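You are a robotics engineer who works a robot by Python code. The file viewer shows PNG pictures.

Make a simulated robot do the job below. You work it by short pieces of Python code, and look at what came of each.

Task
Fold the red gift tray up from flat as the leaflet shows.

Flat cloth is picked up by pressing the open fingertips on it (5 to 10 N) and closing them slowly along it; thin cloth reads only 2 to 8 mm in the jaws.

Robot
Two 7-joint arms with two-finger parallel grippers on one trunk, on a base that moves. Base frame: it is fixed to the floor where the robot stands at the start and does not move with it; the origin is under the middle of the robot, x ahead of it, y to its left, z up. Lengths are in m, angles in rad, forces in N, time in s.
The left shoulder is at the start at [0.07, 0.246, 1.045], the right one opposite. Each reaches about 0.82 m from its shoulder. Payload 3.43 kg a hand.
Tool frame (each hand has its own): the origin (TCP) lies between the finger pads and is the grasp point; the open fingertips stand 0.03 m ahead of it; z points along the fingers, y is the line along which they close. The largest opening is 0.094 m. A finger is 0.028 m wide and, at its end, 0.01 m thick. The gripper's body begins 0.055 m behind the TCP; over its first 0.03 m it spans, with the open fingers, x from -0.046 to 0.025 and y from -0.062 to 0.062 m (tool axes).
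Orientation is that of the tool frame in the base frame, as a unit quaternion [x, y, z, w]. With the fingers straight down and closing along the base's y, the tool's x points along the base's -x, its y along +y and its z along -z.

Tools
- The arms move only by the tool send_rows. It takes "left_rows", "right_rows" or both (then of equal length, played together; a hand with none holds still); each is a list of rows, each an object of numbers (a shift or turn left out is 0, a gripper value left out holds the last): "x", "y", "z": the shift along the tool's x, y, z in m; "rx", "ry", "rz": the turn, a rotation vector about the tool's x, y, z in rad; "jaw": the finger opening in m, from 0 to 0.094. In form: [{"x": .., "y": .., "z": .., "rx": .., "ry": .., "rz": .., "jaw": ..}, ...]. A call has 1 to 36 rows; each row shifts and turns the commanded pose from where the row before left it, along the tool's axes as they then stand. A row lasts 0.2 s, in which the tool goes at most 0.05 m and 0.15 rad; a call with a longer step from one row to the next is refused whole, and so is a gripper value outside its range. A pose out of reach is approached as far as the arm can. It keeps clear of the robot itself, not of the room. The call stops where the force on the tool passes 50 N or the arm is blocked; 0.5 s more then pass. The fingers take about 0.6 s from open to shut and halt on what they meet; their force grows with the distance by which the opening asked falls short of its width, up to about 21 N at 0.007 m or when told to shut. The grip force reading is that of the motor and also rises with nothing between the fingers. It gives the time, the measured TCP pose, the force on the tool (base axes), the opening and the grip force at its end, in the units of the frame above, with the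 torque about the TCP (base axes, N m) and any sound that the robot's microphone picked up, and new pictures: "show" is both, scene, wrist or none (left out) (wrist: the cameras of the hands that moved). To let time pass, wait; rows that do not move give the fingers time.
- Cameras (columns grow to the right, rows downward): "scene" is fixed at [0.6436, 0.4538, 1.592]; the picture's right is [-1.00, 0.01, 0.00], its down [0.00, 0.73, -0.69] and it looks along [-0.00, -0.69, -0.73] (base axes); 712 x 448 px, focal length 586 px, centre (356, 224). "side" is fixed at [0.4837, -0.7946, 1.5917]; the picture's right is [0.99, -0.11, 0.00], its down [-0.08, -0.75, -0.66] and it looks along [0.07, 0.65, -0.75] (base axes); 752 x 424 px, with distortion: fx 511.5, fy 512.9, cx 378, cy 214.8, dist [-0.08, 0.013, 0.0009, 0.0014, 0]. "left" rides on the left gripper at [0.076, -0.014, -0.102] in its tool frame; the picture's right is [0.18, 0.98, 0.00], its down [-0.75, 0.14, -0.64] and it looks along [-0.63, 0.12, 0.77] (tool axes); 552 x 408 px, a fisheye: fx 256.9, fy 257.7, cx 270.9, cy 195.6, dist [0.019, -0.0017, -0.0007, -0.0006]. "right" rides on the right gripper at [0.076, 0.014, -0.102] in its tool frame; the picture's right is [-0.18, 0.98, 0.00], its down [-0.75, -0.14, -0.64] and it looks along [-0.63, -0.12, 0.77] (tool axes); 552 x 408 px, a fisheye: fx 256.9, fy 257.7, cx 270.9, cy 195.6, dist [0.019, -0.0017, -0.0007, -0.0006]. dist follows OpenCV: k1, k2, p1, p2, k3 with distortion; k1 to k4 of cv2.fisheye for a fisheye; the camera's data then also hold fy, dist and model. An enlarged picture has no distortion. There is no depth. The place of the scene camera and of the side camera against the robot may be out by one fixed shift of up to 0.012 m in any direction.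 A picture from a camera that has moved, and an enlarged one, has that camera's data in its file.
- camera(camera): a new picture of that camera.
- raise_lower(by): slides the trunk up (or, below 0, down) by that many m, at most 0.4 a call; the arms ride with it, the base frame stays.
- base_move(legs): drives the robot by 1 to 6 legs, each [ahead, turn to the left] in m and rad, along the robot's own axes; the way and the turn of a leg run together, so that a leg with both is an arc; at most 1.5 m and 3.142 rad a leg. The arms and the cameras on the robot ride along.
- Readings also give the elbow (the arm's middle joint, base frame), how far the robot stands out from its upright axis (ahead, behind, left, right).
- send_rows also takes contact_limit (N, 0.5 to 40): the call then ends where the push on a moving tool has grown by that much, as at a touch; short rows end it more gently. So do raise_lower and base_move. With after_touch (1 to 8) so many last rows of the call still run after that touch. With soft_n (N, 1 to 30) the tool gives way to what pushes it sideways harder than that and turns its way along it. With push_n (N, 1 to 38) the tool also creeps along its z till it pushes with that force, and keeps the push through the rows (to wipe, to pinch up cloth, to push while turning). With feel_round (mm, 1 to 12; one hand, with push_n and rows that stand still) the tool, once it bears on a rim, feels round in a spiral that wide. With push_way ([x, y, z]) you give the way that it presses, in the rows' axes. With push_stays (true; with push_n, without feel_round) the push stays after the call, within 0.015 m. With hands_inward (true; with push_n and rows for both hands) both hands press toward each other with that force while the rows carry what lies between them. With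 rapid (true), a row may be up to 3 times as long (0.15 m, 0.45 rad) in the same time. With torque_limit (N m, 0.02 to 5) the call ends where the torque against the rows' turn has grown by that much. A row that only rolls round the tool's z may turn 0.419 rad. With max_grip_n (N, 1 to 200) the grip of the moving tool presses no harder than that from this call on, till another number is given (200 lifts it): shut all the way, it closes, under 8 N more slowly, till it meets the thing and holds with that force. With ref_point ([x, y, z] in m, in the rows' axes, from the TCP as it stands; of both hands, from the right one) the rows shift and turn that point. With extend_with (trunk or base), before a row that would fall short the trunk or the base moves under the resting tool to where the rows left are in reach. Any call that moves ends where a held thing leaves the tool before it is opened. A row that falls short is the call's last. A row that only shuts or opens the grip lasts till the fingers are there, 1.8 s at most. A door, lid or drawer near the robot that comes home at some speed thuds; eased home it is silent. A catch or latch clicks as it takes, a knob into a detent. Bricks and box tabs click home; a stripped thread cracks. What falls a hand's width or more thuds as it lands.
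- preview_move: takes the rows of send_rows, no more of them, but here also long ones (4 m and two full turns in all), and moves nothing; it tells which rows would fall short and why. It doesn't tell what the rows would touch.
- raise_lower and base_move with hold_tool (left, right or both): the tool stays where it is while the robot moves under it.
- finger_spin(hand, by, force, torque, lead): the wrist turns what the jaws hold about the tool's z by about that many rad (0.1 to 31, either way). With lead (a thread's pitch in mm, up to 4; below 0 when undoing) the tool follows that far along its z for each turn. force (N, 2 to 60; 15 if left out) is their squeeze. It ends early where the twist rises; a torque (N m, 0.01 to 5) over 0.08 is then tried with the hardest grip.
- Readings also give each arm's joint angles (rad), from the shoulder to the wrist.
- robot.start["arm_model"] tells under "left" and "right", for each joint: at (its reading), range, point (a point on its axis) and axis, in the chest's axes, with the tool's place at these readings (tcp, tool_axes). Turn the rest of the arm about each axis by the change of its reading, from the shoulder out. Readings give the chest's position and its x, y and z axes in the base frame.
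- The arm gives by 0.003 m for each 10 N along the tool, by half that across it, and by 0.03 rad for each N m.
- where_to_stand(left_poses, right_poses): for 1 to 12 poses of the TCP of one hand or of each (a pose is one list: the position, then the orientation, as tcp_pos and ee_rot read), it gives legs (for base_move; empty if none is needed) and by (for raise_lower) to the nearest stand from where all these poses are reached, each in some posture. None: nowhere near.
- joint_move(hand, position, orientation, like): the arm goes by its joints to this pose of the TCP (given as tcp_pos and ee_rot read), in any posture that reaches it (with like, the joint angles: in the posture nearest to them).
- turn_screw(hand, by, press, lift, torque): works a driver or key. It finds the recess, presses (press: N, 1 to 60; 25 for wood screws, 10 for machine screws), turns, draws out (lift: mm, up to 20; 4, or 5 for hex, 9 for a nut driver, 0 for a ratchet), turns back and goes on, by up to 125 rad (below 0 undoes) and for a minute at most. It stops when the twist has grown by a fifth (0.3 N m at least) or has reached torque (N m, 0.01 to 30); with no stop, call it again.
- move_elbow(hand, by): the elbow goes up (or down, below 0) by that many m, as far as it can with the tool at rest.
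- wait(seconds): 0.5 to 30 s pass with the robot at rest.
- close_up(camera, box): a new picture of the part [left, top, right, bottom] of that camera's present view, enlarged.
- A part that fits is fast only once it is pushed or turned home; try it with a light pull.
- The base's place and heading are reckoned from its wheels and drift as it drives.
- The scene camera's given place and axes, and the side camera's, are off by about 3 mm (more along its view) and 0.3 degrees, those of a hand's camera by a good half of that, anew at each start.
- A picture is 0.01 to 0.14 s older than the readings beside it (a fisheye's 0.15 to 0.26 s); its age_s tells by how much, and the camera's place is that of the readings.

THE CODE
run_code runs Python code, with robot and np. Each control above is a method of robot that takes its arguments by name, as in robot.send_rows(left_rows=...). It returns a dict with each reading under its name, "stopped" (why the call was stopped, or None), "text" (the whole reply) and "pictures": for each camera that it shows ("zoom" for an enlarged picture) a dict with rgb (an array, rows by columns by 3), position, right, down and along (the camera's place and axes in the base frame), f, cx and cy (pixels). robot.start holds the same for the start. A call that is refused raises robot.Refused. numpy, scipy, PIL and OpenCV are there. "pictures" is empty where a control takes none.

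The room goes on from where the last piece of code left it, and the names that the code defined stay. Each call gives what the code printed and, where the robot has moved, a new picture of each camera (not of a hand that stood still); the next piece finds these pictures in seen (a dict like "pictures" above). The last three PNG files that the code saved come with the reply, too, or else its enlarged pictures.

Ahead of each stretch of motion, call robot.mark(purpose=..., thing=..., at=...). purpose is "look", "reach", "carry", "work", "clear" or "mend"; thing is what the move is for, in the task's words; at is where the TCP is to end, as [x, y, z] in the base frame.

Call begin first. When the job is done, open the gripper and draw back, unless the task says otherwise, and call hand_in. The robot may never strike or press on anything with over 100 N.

Request:
begin()

```text
The code runs in /workdir/runs/start0.
t: 0.0
left_tcp_pos: [0.4995, -0.0403, 1.0773]
left_ee_rot: [-0.001, 1.0, 0.0, 0.0]
left_ft_force: [-1.0, 0.5, -0.2]
left_moment: [0.0, -0.02, 0.02]
left_grip_width: 0.0938
left_grasp_force: 0.0
left_joint angles: [2.595, -0.218, 0.649, 1.105, 0.384, -1.778, 1.232]
left_elbow: [0.2349, 0.1693, 1.269]
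right_tcp_pos: [0.3477, -0.4724, 1.0679]
right_ee_rot: [0.0, 1.0, 0.0, 0.001]
right_ft_force: [0.4, 0.7, -0.3]
right_moment: [0.02, -0.04, 0.0]
right_grip_width: 0.094
right_grasp_force: 0.1
right_joint angles: [2.96, -0.183, -0.859, 1.885, 0.716, -1.529, -0.475]
right_elbow: [0.141, -0.2143, 1.3276]
trunk travel left (down, up): [-0.625, 0.215]
robot x, y, heading: [-0.0002, -0.001, -0.001]
stands out: [0.556, 0.272, 0.311, 0.535]
chest position: [0.0006, -0.0002, 1.0445]
chest axes: [[1.0, 0.0, -0.0001], [0.0, 1.0, 0.0001], [0.0001, -0.0001, 1.0]]
at 0 s; pictures: scene, right, left, side
```

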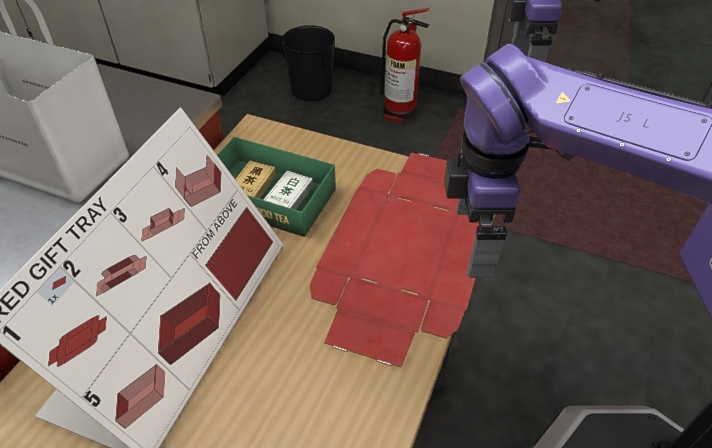

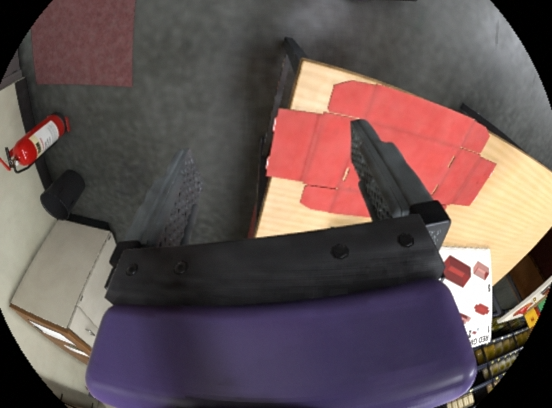

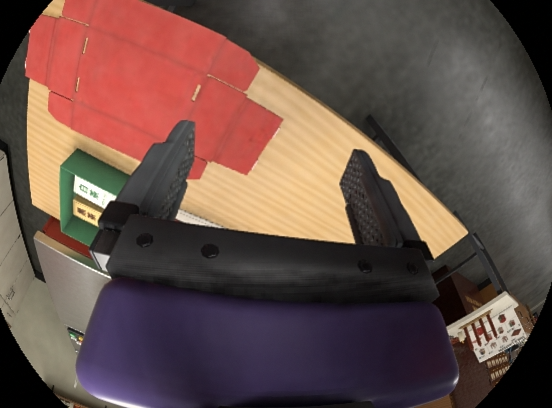

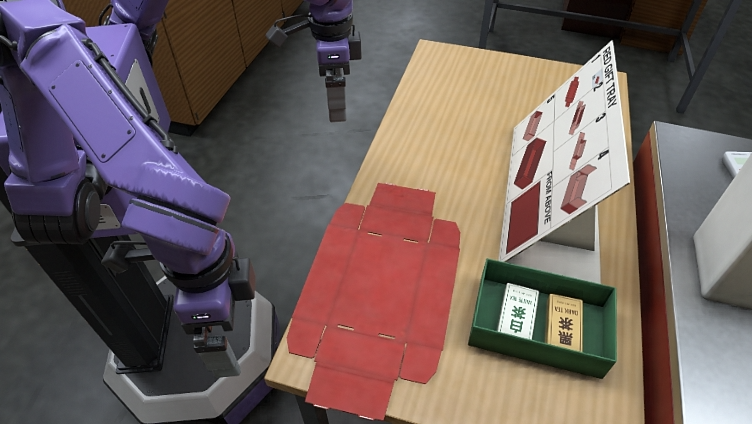

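```python
from PIL import Image
import numpy as np, json
print(robot.start.keys())
print(robot.start['arm_model'])
for k,v in robot.start['pictures'].items():
    print(k,{a:b for a,b in v.items() if a!='rgb'})
a=robot.close_up(camera='scene',box=[0,100,290,448])
print(a['text'])
Image.fromarray(a['pictures']['zoom']['rgb']).save('a.png')
a=robot.close_up(camera='side',box=[260,170,480,424])
Image.fromarray(a['pictures']['zoom']['rgb']).save('b.png')
a=robot.close_up(camera='scene',box=[290,140,500,380])
Image.fromarray(a['pictures']['zoom']['rgb']).save('c.png')
```

```text
dict_keys(['stopped', 'text', 't', 'left_tcp_pos', 'left_ee_rot', 'left_ft_force', 'left_moment', 'left_grip_width', 'left_grasp_force', 'left_joint angles', 'left_elbow', 'right_tcp_pos', 'right_ee_rot', 'right_ft_force', 'right_moment', 'right_grip_width', 'right_grasp_force', 'right_joint angles', 'right_elbow', 'trunk travel left (down, up)', 'robot x, y, heading', 'stands out', 'chest position', 'chest axes', 'pictures', 'arm_model'])
{'left': {'at': [2.59496, -0.21817, 0.64996, 1.10479, 0.38345, -1.77849, 1.23168], 'range': [[-1.15192, 2.96706], [-0.40143, 2.56563], [-2.56563, 2.56563], [0.03491, 2.51327], [-2.86234, 2.86234], [-2.86234, 2.86234], [-3.00197, 3.00197]], 'point': [[0.0699, 0.1772, 0.0001], [0.0699, 0.2464, 0.0], [0.114, 0.2276, 0.0725], [0.235, 0.1663, 0.2259], [0.3232, 0.1015, 0.2449], [0.4994, -0.0406, 0.2233], [0.4994, -0.0407, 0.1683]], 'axis': [[0.0, -1.0, 0.0001], [-0.8543, 0.0001, 0.5198], [-0.5075, 0.2164, -0.8341], [0.6065, 0.7772, -0.1674], [-0.7748, 0.625, 0.0948], [-0.8168, -0.2881, 0.4998], [-0.0006, 0.0004, 1.0]], 'slides': [False, False, False, False, False, False, False], 'tcp': [0.4995, -0.0407, 0.0333], 'tool_axes': [[-1.0, -0.0004, -0.0006], [-0.0004, 1.0, -0.0004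], [0.0006, -0.0004, -1.0]]}, 'right': {'at': [2.96008, -0.18413, -0.85888, 1.88513, 0.71541, -1.52838, -0.47473], 'range': [[-1.15192, 2.96706], [-0.40143, 2.56563], [-2.56563, 2.56563], [0.03491, 2.51327], [-2.86234, 2.86234], [-2.86234, 2.86234], [-3.00197, 3.00197]], 'point': [[0.0699, -0.1769, 0.0001], [0.0699, -0.2461, 0.0001], [0.0853, -0.2302, 0.0841], [0.141, -0.2152, 0.2806], [0.2142, -0.2986, 0.278], [0.3462, -0.4725, 0.214], [0.3462, -0.4725, 0.159]], 'axis': [[0.0, -1.0, 0.0001], [0.9836, 0.0, -0.1804], [0.1774, 0.1832, 0.9669], [0.7231, 0.6422, -0.2543], [0.5801, -0.7645, -0.2812], [-0.3955, -0.7704, -0.5], [0.0006, -0.0005, -1.0]], 'slides': [False, False, False, False, False, False, False], 'tcp': [0.3463, -0.4726, 0.024], 'tool_axes': [[-1.0, -0.0001, -0.0006], [-0.0001, 1.0, -0.0005], [0.0006, -0.0005, -1.0]]}}
scene {'position': array([0.6436, 0.4538, 1.592 ]), 'right': array([-1.    ,  0.0065,  0.    ]), 'down': array([ 0.0047,  0.7266, -0.6871]), 'along': array([-0.0045, -0.6871, -0.7266]), 'f': 585.9, 'cx': 356.0, 'cy': 224.0, 'age_s': 0.107}
right {'position': array([ 0.2715, -0.4594,  1.1702]), 'right': array([ 0.1844,  0.9828, -0.0012]), 'down': array([ 0.7536, -0.1407,  0.6422]), 'along': array([ 0.631 , -0.1193, -0.7665]), 'f': 256.9, 'cx': 270.9, 'cy': 195.6, 'fy': 257.7, 'dist': array([ 0.019 , -0.0017, -0.0007, -0.0006]), 'model': 'fisheye', 'age_s': 0.23}
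left {'position': array([ 0.4228, -0.0561,  1.1806]), 'right': array([-1.841e-01,  9.829e-01, -9.000e-04]), 'down': array([0.7532, 0.1416, 0.6424]), 'along': array([ 0.6315,  0.1176, -0.7664]), 'f': 256.9, 'cx': 270.9, 'cy': 195.6, 'fy': 257.7, 'dist': array([ 0.019 , -0.0017, -0.0007, -0.0006]), 'model': 'fisheye', 'age_s': 0.204}
side {'position': array([ 0.4837, -0.7946,  1.5917]), 'right': array([ 0.9937, -0.1121,  0.    ]), 'down': array([-0.0843, -0.7474, -0.659 ]), 'along': array([ 0.0739,  0.6548, -0.7521]), 'f': 511.5, 'cx': 378.0, 'cy': 214.8, 'fy': 512.9, 'dist': array([-0.08  ,  0.013 ,  0.0009,  0.0014,  0.    ]), 'model': 'radial', 'age_s': 0.067}
1.29 times; it has an f, cx and cy of its own
at 0 s; pictures: a.png, b.png, c.png
```

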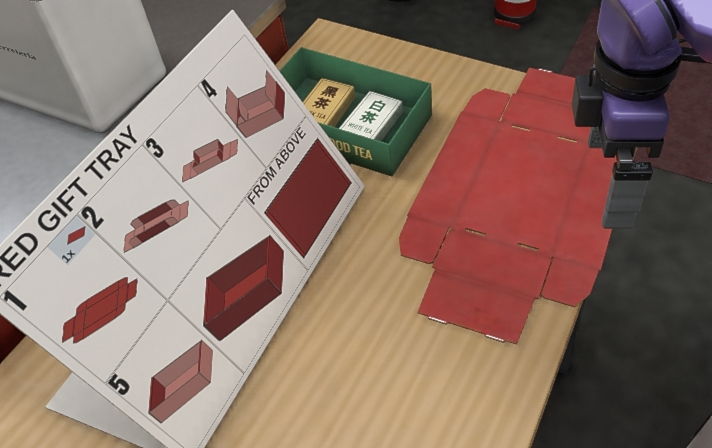

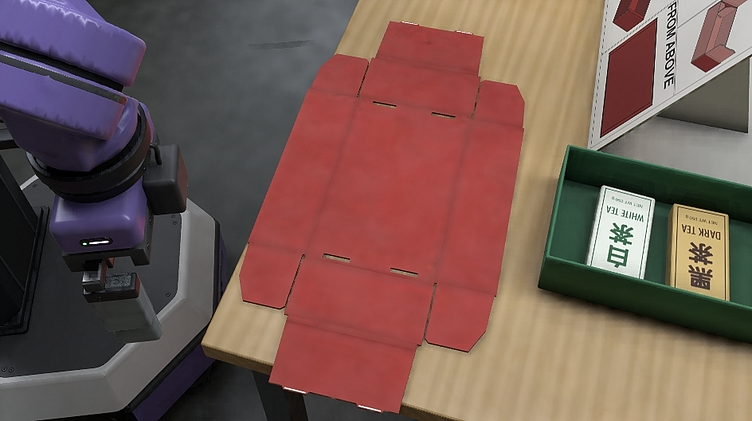

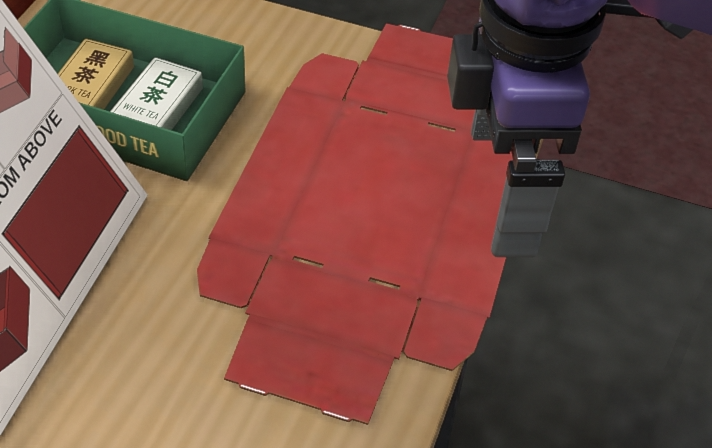

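```python
import cv2
def zoom(cam,box,fn):
    a=robot.close_up(camera=cam,box=box)
    p=a['pictures']['zoom']
    Image.fromarray(p['rgb']).save(fn)
    return p
z1=zoom('scene',[30,240,170,380],'a.png')
z2=zoom('scene',[120,140,250,260],'b.png')
z3=zoom('scene',[95,200,280,440],'c.png')
print({a:b for a,b in z1.items() if a!='rgb'})
```

```text
{'position': array([0.6436, 0.4538, 1.592 ]), 'right': array([-1.    ,  0.0065,  0.    ]), 'down': array([ 0.0047,  0.7266, -0.6871]), 'along': array([-0.0045, -0.6871, -0.7266]), 'f': 1875.0, 'cx': 1139.2, 'cy': -51.2, 'age_s': 0.107}
at 0 s; pictures: a.png, b.png, c.png
```

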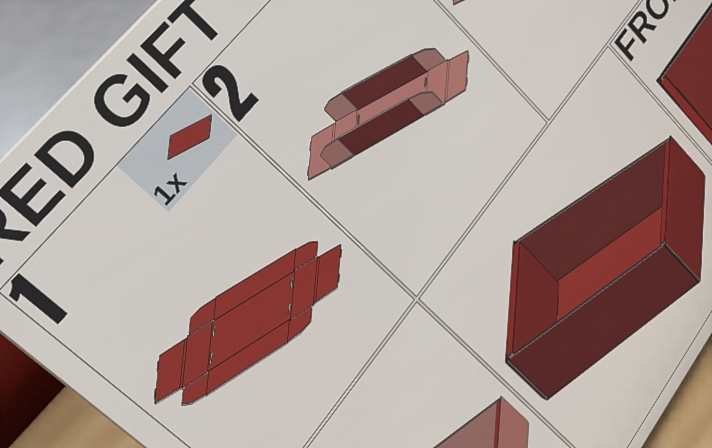

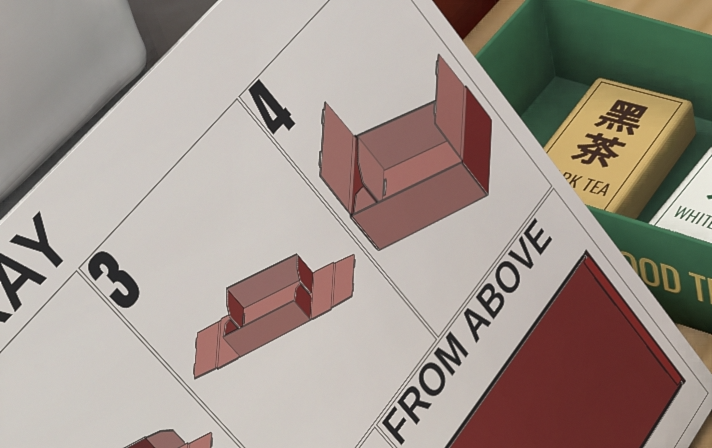

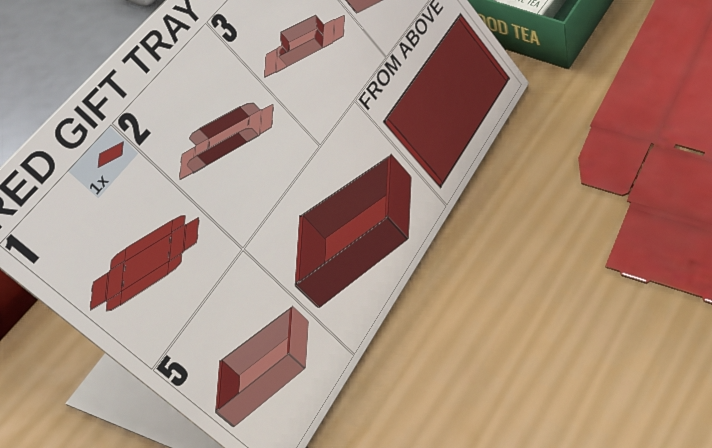

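```python
S0=robot.start
zA=zoom('side',[310,175,470,265],'a.png')
zB=zoom('side',[275,305,455,424],'b.png')
zC=zoom('scene',[300,260,480,375],'c.png')
for z in (zA,zB,zC): print({a:b for a,b in z.items() if a!='rgb'})
```

```text
{'position': array([ 0.4837, -0.7946,  1.5917]), 'right': array([ 0.9937, -0.1121,  0.    ]), 'down': array([-0.0843, -0.7474, -0.659 ]), 'along': array([ 0.0739,  0.6548, -0.7521]), 'f': 2389.5, 'cx': 319.8, 'cy': 186.0, 'age_s': 0.067}
{'position': array([ 0.4837, -0.7946,  1.5917]), 'right': array([ 0.9937, -0.1121,  0.    ]), 'down': array([-0.0843, -0.7474, -0.659 ]), 'along': array([ 0.0739,  0.6548, -0.7521]), 'f': 1764.7, 'cx': 422.4, 'cy': -311.0, 'age_s': 0.067}
{'position': array([0.6436, 0.4538, 1.592 ]), 'right': array([-1.    ,  0.0065,  0.    ]), 'down': array([ 0.0047,  0.7266, -0.6871]), 'along': array([-0.0045, -0.6871, -0.7266]), 'f': 2282.6, 'cx': 223.5, 'cy': -140.2, 'age_s': 0.107}
at 0 s; pictures: a.png, b.png, c.png
```

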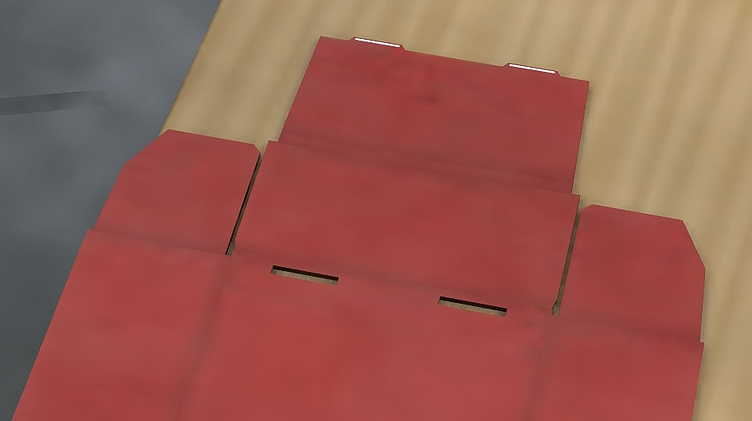

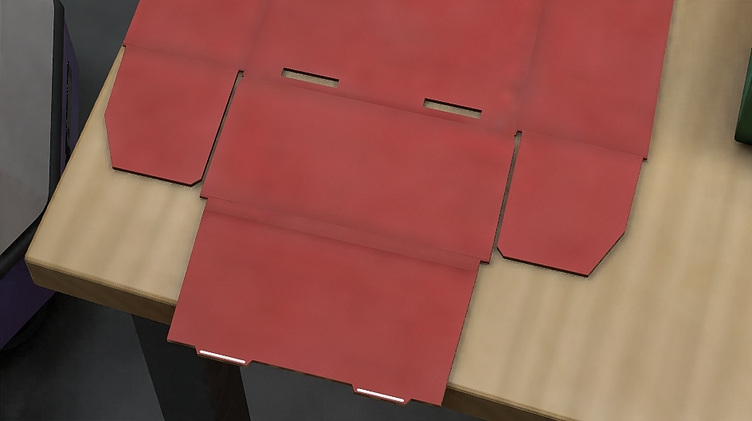

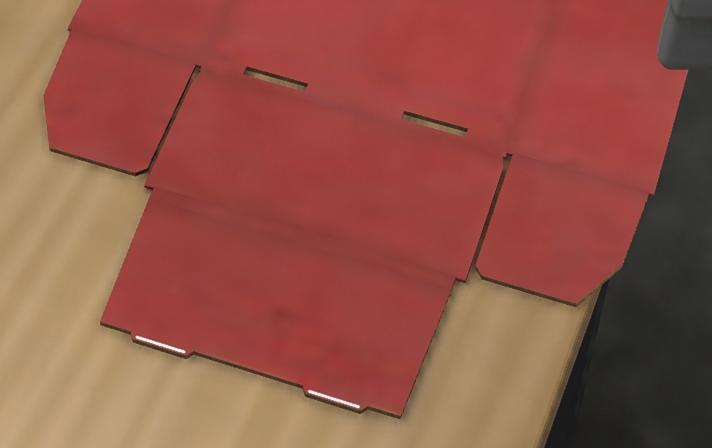

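```python
def ray(p,u,v):
    if p.get('model')=='fisheye':
        K=np.array([[p['f'],0,p['cx']],[0,p['fy'],p['cy']],[0,0,1]])
        n=cv2.fisheye.undistortPoints(np.array([[[u,v]]],float),K,np.array(p['dist'],float))[0,0]
    elif p.get('model')=='radial':
        K=np.array([[p['f'],0,p['cx']],[0,p['fy'],p['cy']],[0,0,1]])
        n=cv2.undistortPoints(np.array([[[u,v]]],float),K,np.array(p['dist'],float))[0,0]
    else:
        n=[(u-p['cx'])/p['f'],(v-p['cy'])/p.get('fy',p['f'])]
    d=np.array(p['along'])+n[0]*np.array(p['right'])+n[1]*np.array(p['down'])
    return np.array(p['position'],float),d/np.linalg.norm(d)
def proj(p,P):
    P=np.atleast_2d(np.array(P,float))-np.array(p['position'])
    c=np.stack([P@p['right'],P@p['down'],P@p['along']],1)
    if p.get('model')=='fisheye':
        r=np.hypot(c[:,0],c[:,1]); th=np.arctan2(r,c[:,2]); k=p['dist']
        td=th*(1+k[0]*th**2+k[1]*th**4+k[2]*th**6+k[3]*th**8)
        s=td/np.maximum(r,1e-9)
        return np.stack([p['cx']+p['f']*c[:,0]*s,p['cy']+p['fy']*c[:,1]*s],1)
    x=c[:,0]/c[:,2];y=c[:,1]/c[:,2]
    if p.get('model')=='radial':
        k1,k2,p1,p2,k3=p['dist'];r2=x*x+y*y;g=1+k1*r2+k2*r2*r2+k3*r2**3
        x,y=x*g+2*p1*x*y+p2*(r2+2*x*x),y*g+p1*(r2+2*y*y)+2*p2*x*y
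    return np.stack([p['cx']+p['f']*x,p['cy']+p.get('fy',p['f'])*y],1)
def tri(*obs):
    A=np.zeros((3,3));b=np.zeros(3);R=[]
    for p,u,v in obs:
        o,d=ray(p,u,v);M=np.eye(3)-np.outer(d,d);A+=M;b+=M@o;R.append((o,M))
    X=np.linalg.solve(A,b)
    return X,[float(np.linalg.norm(M@(X-o))) for o,M in R]
def onz(p,u,v,z):
    o,d=ray(p,u,v);return o+d*(z-o[2])/d[2]
np.set_printoptions(precision=4,suppress=True,linewidth=150)
prs=[((320,37),(402,415)),((589,81),(101,322)),((269,141),(467,279)),((580,195),(146,186)),((704,343),(68,30)),((88,229),(655,194)),((378,42),(334,399)),((532,69),(161,345))]
for a,b in prs: print(tri((zA,*a),(zC,*b)))
```

```text
(array([ 0.5717, -0.0038,  0.7902]), [0.0013061704210345921, 0.0013061704210348205])
(array([ 0.6918, -0.0468,  0.7906]), [0.0018429683908019214, 0.0018429683908019164])
(array([ 0.5412, -0.0666,  0.7897]), [0.0014223403482684172, 0.0014223403482683276])
(array([ 0.6749, -0.1144,  0.7895]), [0.002026576018456133, 0.0020265760184563])
(array([ 0.7119, -0.2011,  0.7884]), [0.0021823993328931703, 0.0021823993328932995])
(array([ 0.4574, -0.1089,  0.7888]), [0.0010560032048578419, 0.0010560032048579008])
(array([ 0.5983, -0.0107,  0.7908]), [0.0014072418521759668, 0.0014072418521759303])
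(array([ 0.6671, -0.036 ,  0.7904]), [0.001630367534076332, 0.0016303675340762676])
at 0 s; pictures: none, as the robot has not moved
```

```python
from PIL import ImageDraw
def ortho(p,z,c,ang,W,H,res):
    # image right = u axis (ang), image up = v axis
    u=np.array([np.cos(ang),np.sin(ang),0]);v=np.array([-np.sin(ang),np.cos(ang),0])
    w=int(W/res);h=int(H/res)
    a=(np.arange(w)-w/2)*res;b=(h/2-np.arange(h))*res
    A,B=np.meshgrid(a,b)
    P=np.array([c[0],c[1],z])+A.reshape(-1,1)*u+B.reshape(-1,1)*v
    q=proj(p,P).astype(np.float32)
    return cv2.remap(p['rgb'],q[:,0].reshape(h,w),q[:,1].reshape(h,w),cv2.INTER_CUBIC)
sc=S0['pictures']['scene'];sd=S0['pictures']['side']
ptsA={'iw-':(320,37),'iw+':(589,81),'ow-':(269,141),'ow+':(580,195),'sw-':(88,229),'sw+':(704,343),'slot-a':(273,265),'slot-b':(339,278),'slot+a':(440,296),'slot+b':(508,309),'base-':(230,254),'base+':(556,316),'ear-tip_out':(168,130),'ear-tip_in':(253,144),'ear+tip_in':(592,204),'ear+tip_out':(682,220),'iwroot-':(279,141),'iwroot+':(573,193)}
ptsB={'iw-':(168,340),'iw+':(442,403),'ow-':(201,196),'ow+':(489,262),'sw-':(123,45),'sw+':(647,159),'slot-a':(283,68),'slot-b':(339,80),'slot+a':(425,98),'slot+b':(482,110),'base-':(241,70),'base+':(519,131),'ear-tip_out':(112,166),'ear-tip_in':(192,183),'ear+tip_in':(506,257),'ear+tip_out':(587,274)}
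PA={k:onz(zA,*v,0.7895) for k,v in ptsA.items()};PB={k:onz(zB,*v,0.7895) for k,v in ptsB.items()}
C=np.mean([PA['sw-'],PA['sw+'],PB['sw-'],PB['sw+']],0)
d=(PA['sw-']+PA['sw+'])-(PB['sw-']+PB['sw+']);ang=np.arctan2(d[1],d[0])-np.pi/2
print(C,np.degrees(ang))
U=np.array([np.cos(ang),np.sin(ang),0]);V=np.array([-np.sin(ang),np.cos(ang),0])
for nm,P in(('A',PA),('B',PB)):
    for k,x in P.items(): print(nm,k,np.round([(x-C)@U*1000,(x-C)@V*1000],1))
im=ortho(sd,0.7895,(0.65,-0.1),0,0.9,1.1,0.001);Image.fromarray(im).save('a.png')
im=ortho(sc,0.7895,(0.65,-0.1),0,0.9,1.1,0.001);Image.fromarray(im).save('b.png')
```

```text
[ 0.5481 -0.2612  0.7895] -19.851467095368637
A iw- [-64.1 251.2]
A iw+ [ 64.1 252.2]
A ow- [-71.2 181.2]
A ow+ [ 71.4 181.8]
A sw- [-135.7  112.1]
A sw+ [135.7 112.1]
A slot-a [-51.6 111.1]
A slot-b [-22.1 110.7]
A slot+a [ 22.3 111.1]
A slot+b [ 51.9 110.9]
A base- [-71.4 112.8]
A base+ [ 72.5 111.9]
A ear-tip_out [-117.6  177.1]
A ear-tip_in [-77.8 177.8]
A ear+tip_in [ 77.4 177.8]
A ear+tip_out [117.5 177.8]
A iwroot- [-66.8 182.3]
A iwroot+ [ 68.2 182.3]
B iw- [ -63.8 -251.4]
B iw+ [  64.3 -249.8]
B ow- [ -70.9 -181.2]
B ow+ [  71.2 -181.3]
B sw- [-135.6 -112. ]
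B sw+ [ 135.6 -112.2]
B slot-a [ -52.  -105.6]
B slot-b [ -22.5 -105.6]
B slot+a [  22.2 -105.3]
B slot+b [  51.4 -105.1]
B base- [ -72.4 -111.7]
B base+ [  71.7 -112.1]
B ear-tip_out [-118.1 -176.5]
B ear-tip_in [ -77.3 -175.9]
B ear+tip_in [  78.5 -177. ]
B ear+tip_out [ 117.  -176.3]
at 0 s; pictures: a.png, b.png
```

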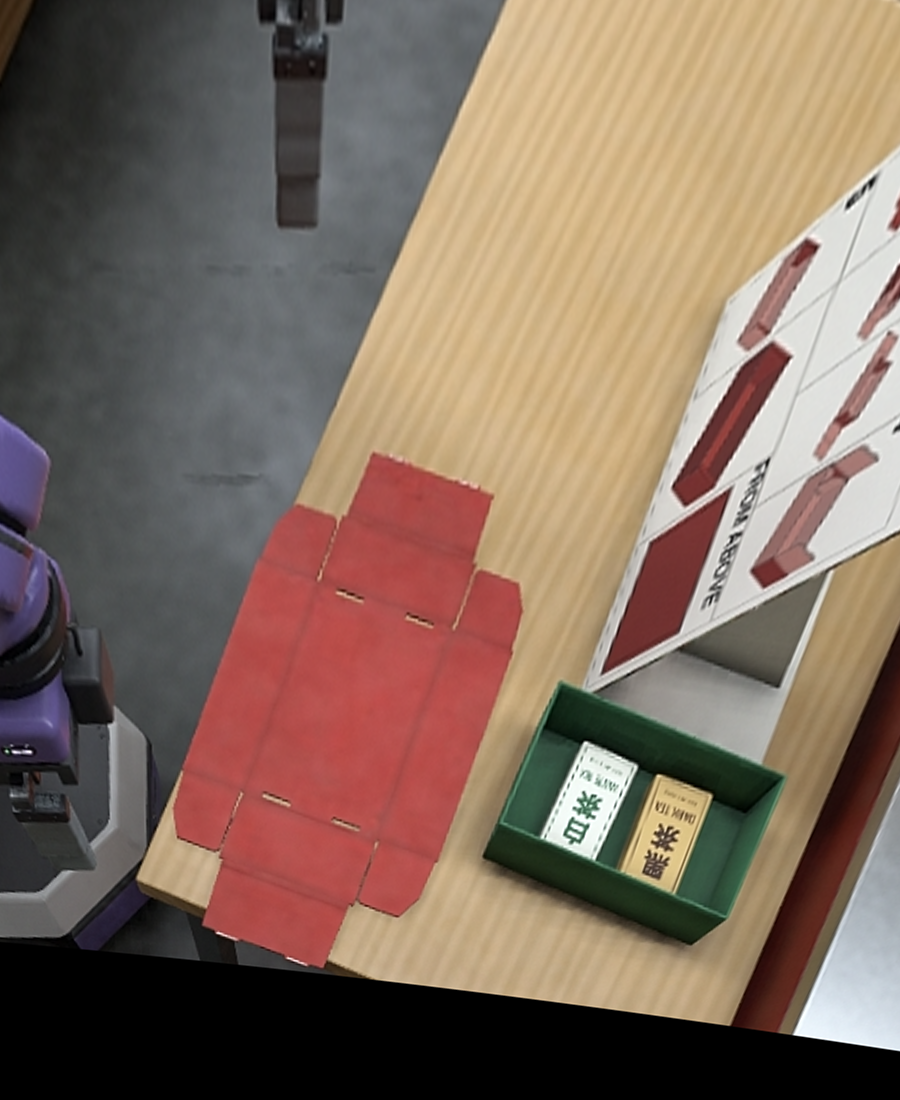

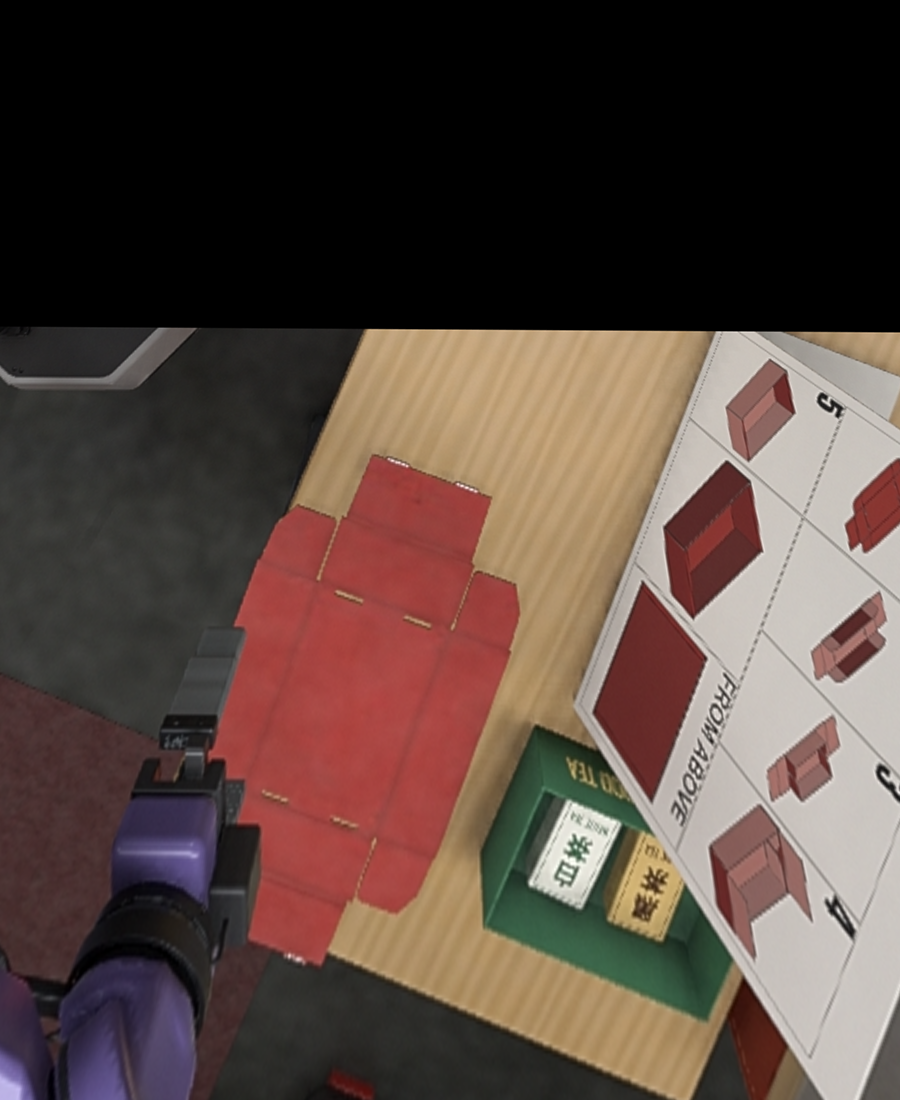

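```python
z=zoom('side',[165,290,285,390],'a.png')
z=zoom('scene',[440,190,540,290],'b.png')
z=zoom('left',[90,100,230,240],'c.png')
```

```text
at 0 s; pictures: a.png, b.png, c.png
```

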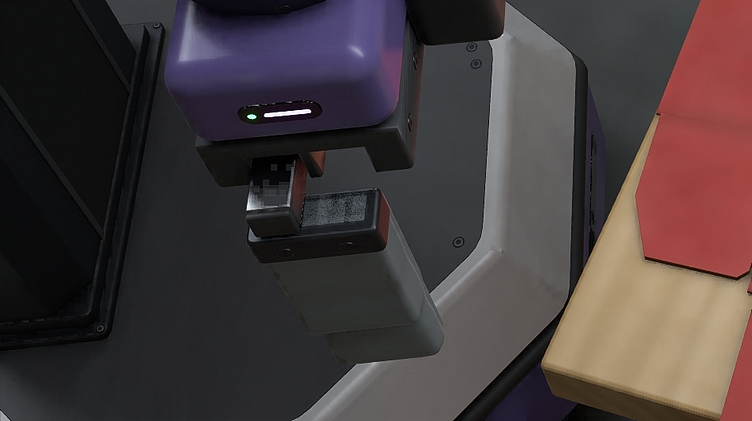

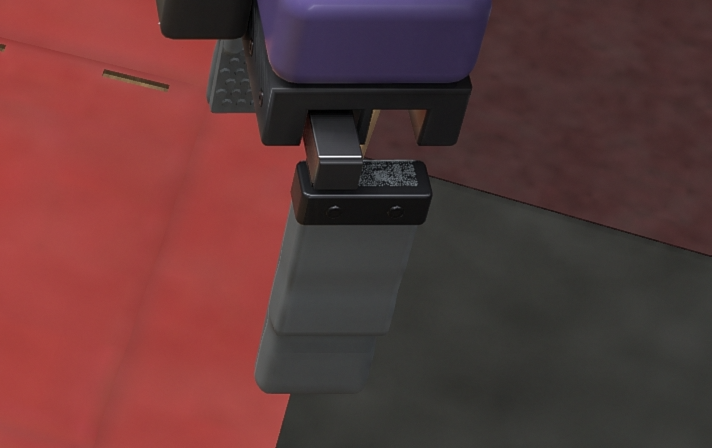

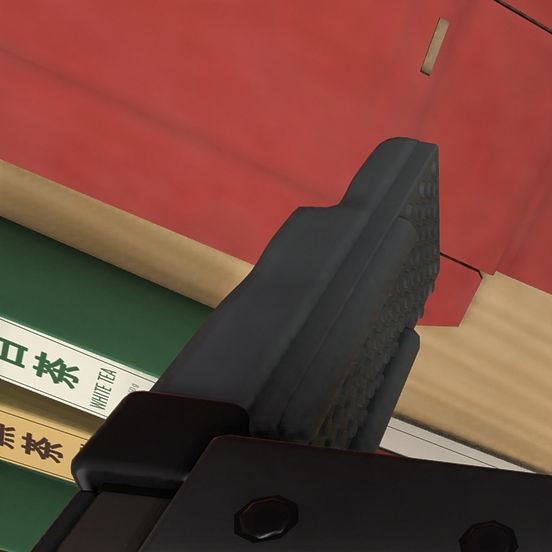

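```python
im=ortho(zC,0.7895,C+V*0.18,ang,0.30,0.18,0.0003).astype(float)
g=im[...,0];g=np.clip((g-120)*4,0,255).astype(np.uint8)
Image.fromarray(g).save('a.png')
prof=im[:,350:650,0].mean(1)
vs=0.18+(im.shape[0]/2-np.arange(im.shape[0]))*0.0003
print([(round(a*1000,1),round(b,1)) for a,b in zip(vs[::3],prof[::3]) if 0.10<a<0.2])
z=zoom('left',[320,130,440,260],'b.png')
z=zoom('side',[290,40,380,130],'c.png')
```

```text
[(np.float64(199.8), np.float64(152.9)), (np.float64(198.9), np.float64(152.9)), (np.float64(198.0), np.float64(152.6)), (np.float64(197.1), np.float64(152.2)), (np.float64(196.2), np.float64(151.6)), (np.float64(195.3), np.float64(151.3)), (np.float64(194.4), np.float64(150.5)), (np.float64(193.5), np.float64(149.4)), (np.float64(192.6), np.float64(148.1)), (np.float64(191.7), np.float64(146.8)), (np.float64(190.8), np.float64(145.5)), (np.float64(189.9), np.float64(144.0)), (np.float64(189.0), np.float64(142.4)), (np.float64(188.1), np.float64(141.0)), (np.float64(187.2), np.float64(139.8)), (np.float64(186.3), np.float64(141.2)), (np.float64(185.4), np.float64(143.3)), (np.float64(184.5), np.float64(144.5)), (np.float64(183.6), np.float64(145.6)), (np.float64(182.7), np.float64(144.6)), (np.float64(181.8), np.float64(143.3)), (np.float64(180.9), np.float64(141.9)), (np.float64(180.0), np.float64(141.2)), (np.float64(179.1), np.float64(142.2)), (np.float64(178.2), np.float64(143.6)), (np.float64(177.3), np.float64(144.8)), (np.float64(176.4), np.float64(146.3)), (np.float64(175.5), np.float64(147.6)), (np.float64(174.6), np.float64(148.9)), (np.float64(173.7), np.float64(150.3)), (np.float64(172.8), np.float64(151.6)), (np.float64(171.9), np.float64(153.0)), (np.float64(171.0), np.float64(154.4)), (np.float64(170.1), np.float64(155.3)), (np.float64(169.2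), np.float64(155.6)), (np.float64(168.3), np.float64(155.8)), (np.float64(167.4), np.float64(156.2)), (np.float64(166.5), np.float64(156.3)), (np.float64(165.6), np.float64(156.5)), (np.float64(164.7), np.float64(156.4)), (np.float64(163.8), np.float64(156.1)), (np.float64(162.9), np.float64(156.0)), (np.float64(162.0), np.float64(155.8)), (np.float64(161.1), np.float64(155.6)), (np.float64(160.2), np.float64(155.2)), (np.float64(159.3), np.float64(155.1)), (np.float64(158.4), np.float64(154.8)), (np.float64(157.5), np.float64(154.6)), (np.float64(156.6), np.float64(154.6)), (np.float64(155.7), np.float64(155.0)), (np.float64(154.8), np.float64(155.3)), (np.float64(153.9), np.float64(155.8)), (np.float64(153.0), np.float64(156.0)), (np.float64(152.1), np.float64(156.2)), (np.float64(151.2), np.float64(156.9)), (np.float64(150.3), np.float64(157.4)), (np.float64(149.4), np.float64(157.8)), (np.float64(148.5), np.float64(158.1)), (np.float64(147.6), np.float64(158.3)), (np.float64(146.7), np.float64(158.4)), (np.float64(145.8), np.float64(158.6)), (np.float64(144.9), np.float64(158.6)), (np.float64(144.0), np.float64(158.7)), (np.float64(143.1), np.float64(158.7)), (np.float64(142.2), np.float64(158.7)), (np.float64(141.3), np.float64(158.8)), (np.float64(140.4), np.float64(158.7)), (np.float64(139.5), np.float64(158.6)), (np.float64(138.6), np.float64(158.6)), (np.float64(137.7), np.float64(158.6)), (np.float64(136.8), np.float64(158.8)), (np.float64(135.9), np.float64(159.0)), (np.float64(135.0), np.float64(159.0)), (np.float64(134.1), np.float64(158.9)), (np.float64(133.2), np.float64(158.9)), (np.float64(132.3), np.float64(159.0)), (np.float64(131.4), np.float64(159.3)), (np.float64(130.5), np.float64(159.4)), (np.float64(129.6), np.float64(159.6)), (np.float64(128.7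), np.float64(159.8)), (np.float64(127.8), np.float64(159.9)), (np.float64(126.9), np.float64(160.0)), (np.float64(126.0), np.float64(159.9)), (np.float64(125.1), np.float64(159.8)), (np.float64(124.2), np.float64(159.3)), (np.float64(123.3), np.float64(158.9)), (np.float64(122.4), np.float64(158.6)), (np.float64(121.5), np.float64(158.0)), (np.float64(120.6), np.float64(156.7)), (np.float64(119.7), np.float64(155.3)), (np.float64(118.8), np.float64(153.9)), (np.float64(117.9), np.float64(152.7)), (np.float64(117.0), np.float64(151.3)), (np.float64(116.1), np.float64(149.5)), (np.float64(115.2), np.float64(147.4)), (np.float64(114.3), np.float64(147.0)), (np.float64(113.4), np.float64(148.4)), (np.float64(112.5), np.float64(150.5)), (np.float64(111.6), np.float64(152.0)), (np.float64(110.7), np.float64(149.6)), (np.float64(109.8), np.float64(148.1)), (np.float64(108.9), np.float64(144.8)), (np.float64(108.0), np.float64(144.4)), (np.float64(107.1), np.float64(111.7)), (np.float64(106.2), np.float64(114.8)), (np.float64(105.3), np.float64(152.4)), (np.float64(104.4), np.float64(163.2)), (np.float64(103.5), np.float64(163.6)), (np.float64(102.6), np.float64(164.2)), (np.float64(101.7), np.float64(164.7)), (np.float64(100.8), np.float64(165.6))]
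at 0 s; pictures: a.png, b.png, c.png
```

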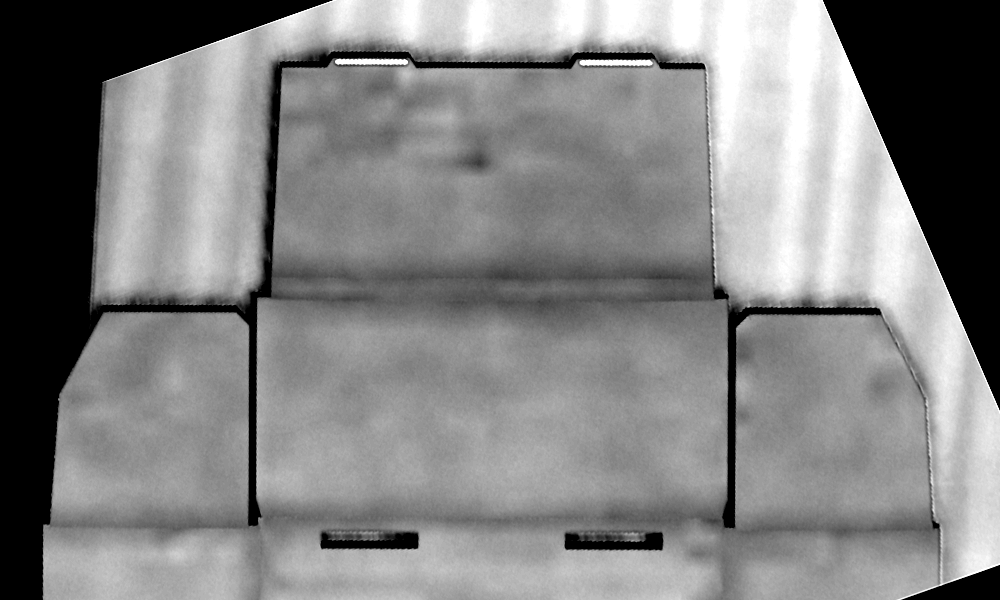

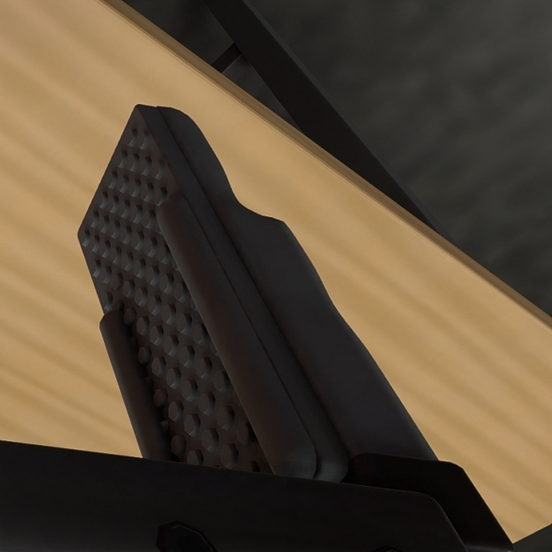

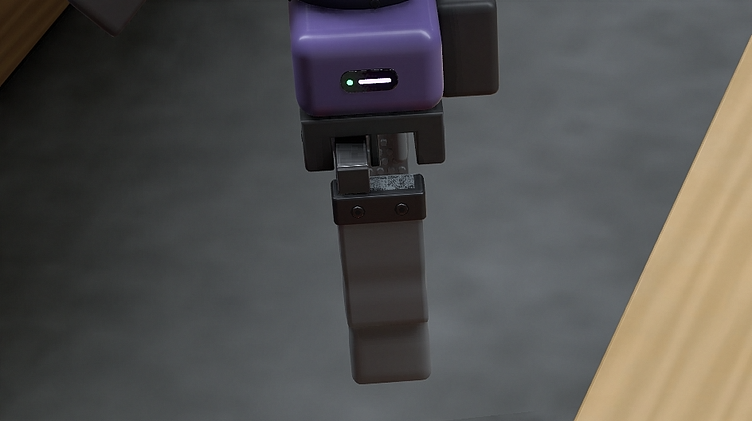

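```python
from scipy.spatial.transform import Rotation as Rot
zf=zoom('left',[320,130,440,260],'b.png')
Rl=Rot.from_quat(S0['left_ee_rot']).as_matrix();Pl=np.array(S0['left_tcp_pos'])
res=0.00012
ys=np.arange(0.03,0.09,res);zs=np.arange(-0.06,0.04,res)
Y,Z=np.meshgrid(ys,zs)
P=Pl+np.stack([np.full(Y.size,0.014),Y.ravel(),Z.ravel()],1)@Rl.T
q=proj(zf,P).astype(np.float32)
im=cv2.remap(zf['rgb'],q[:,0].reshape(Y.shape),q[:,1].reshape(Y.shape),cv2.INTER_CUBIC)
im=np.clip(im.astype(float)*2.5,0,255).astype(np.uint8)
I=Image.fromarray(im);D=ImageDraw.Draw(I)
for y in np.arange(0.037,0.09,0.01): D.line([((y-0.03)/res,0),((y-0.03)/res,900)],fill=(0,255,0));D.text(((y-0.03)/res+2,5),'%d'%round(y*1000),fill=(0,0,255))
for zz in np.arange(-0.05,0.04,0.01): D.line([(0,(zz+0.06)/res),(600,(zz+0.06)/res)],fill=(0,255,0));D.text((2,(zz+0.06)/res),'%d'%round(zz*1000),fill=(0,0,255))
I.save('a.png')
def uv(x): x=np.array(x);return np.round([(x-C)@U*1000,(x-C)@V*1000,x[2]*1000],1)
for nm,px in dict(corner=(266,378),nearedge=(344,203),farcorner=(421,40),endedge=(420,423),leafL=(513,128),leafR=(499,260),green_bot=(469,346),back=(644,420),back2=(627,73)).items():
    print(nm,uv(onz(sd,*px,0.7875)))
print('edge',uv(onz(zB,27,258,0.7875)),uv(onz(zB,600,420,0.7875)),uv(onz(zB,120,50,0.7875)),uv(onz(zA,160,135,0.7875)),uv(onz(zA,220,2,0.7875)))
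print('green top near-left', tri((sd,487,259),(sc,335,166)) )
for a,b in [((487,259),(304,211)),((470,328),(335,166)),((612,40),(0,335)),((629,181),(181,108))]:
    X,e=tri((sd,*a),(sc,*b));print(uv(X),e)
print('base front',onz(sd,277,330,0.2),onz(sd,277,330,0.25), onz(sd,272,385,0.05))
```

```text
corner [-140.  -228.3  787.5]
nearedge [-121.2  177.5  787.5]
farcorner [-79.3 874.2 787.5]
endedge [ 120.2 -240.9  787.5]
leafL [216.  516.7 787.5]
leafR [213.4 103.  787.5]
green_bot [178.3 -92.4 787.5]
back [ 466.8 -159.6  787.5]
back2 [522.3 848.1 787.5]
edge [-141.7 -229.1  787.5] [ 134.2 -240.1  787.5] [-136.8 -114.1  787.5] [-120.9  175.   787.5] [-116.7  264.9  787.5]
green top near-left (array([ 0.6941, -0.3262,  0.9224]), [0.019644036951143758, 0.01964403695114375])
[181.1  47.4 853.6] [0.0035981997830202626, 0.003598199783020259]
[171.8 -91.6 846.4] [2.375818987012569e-05, 2.3758189870292783e-05]
[ 353.6  502.4 1046.4] [0.0190312582802549, 0.019031258280254586]
[ 359.2   82.9 1056.4] [0.004090956423293408, 0.004090956423293304]
base front [ 0.2629 -0.01    0.2   ] [ 0.2709 -0.0381  0.25  ] [ 0.2254 -0.1177  0.05  ]
at 0 s; pictures: b.png, a.png
```

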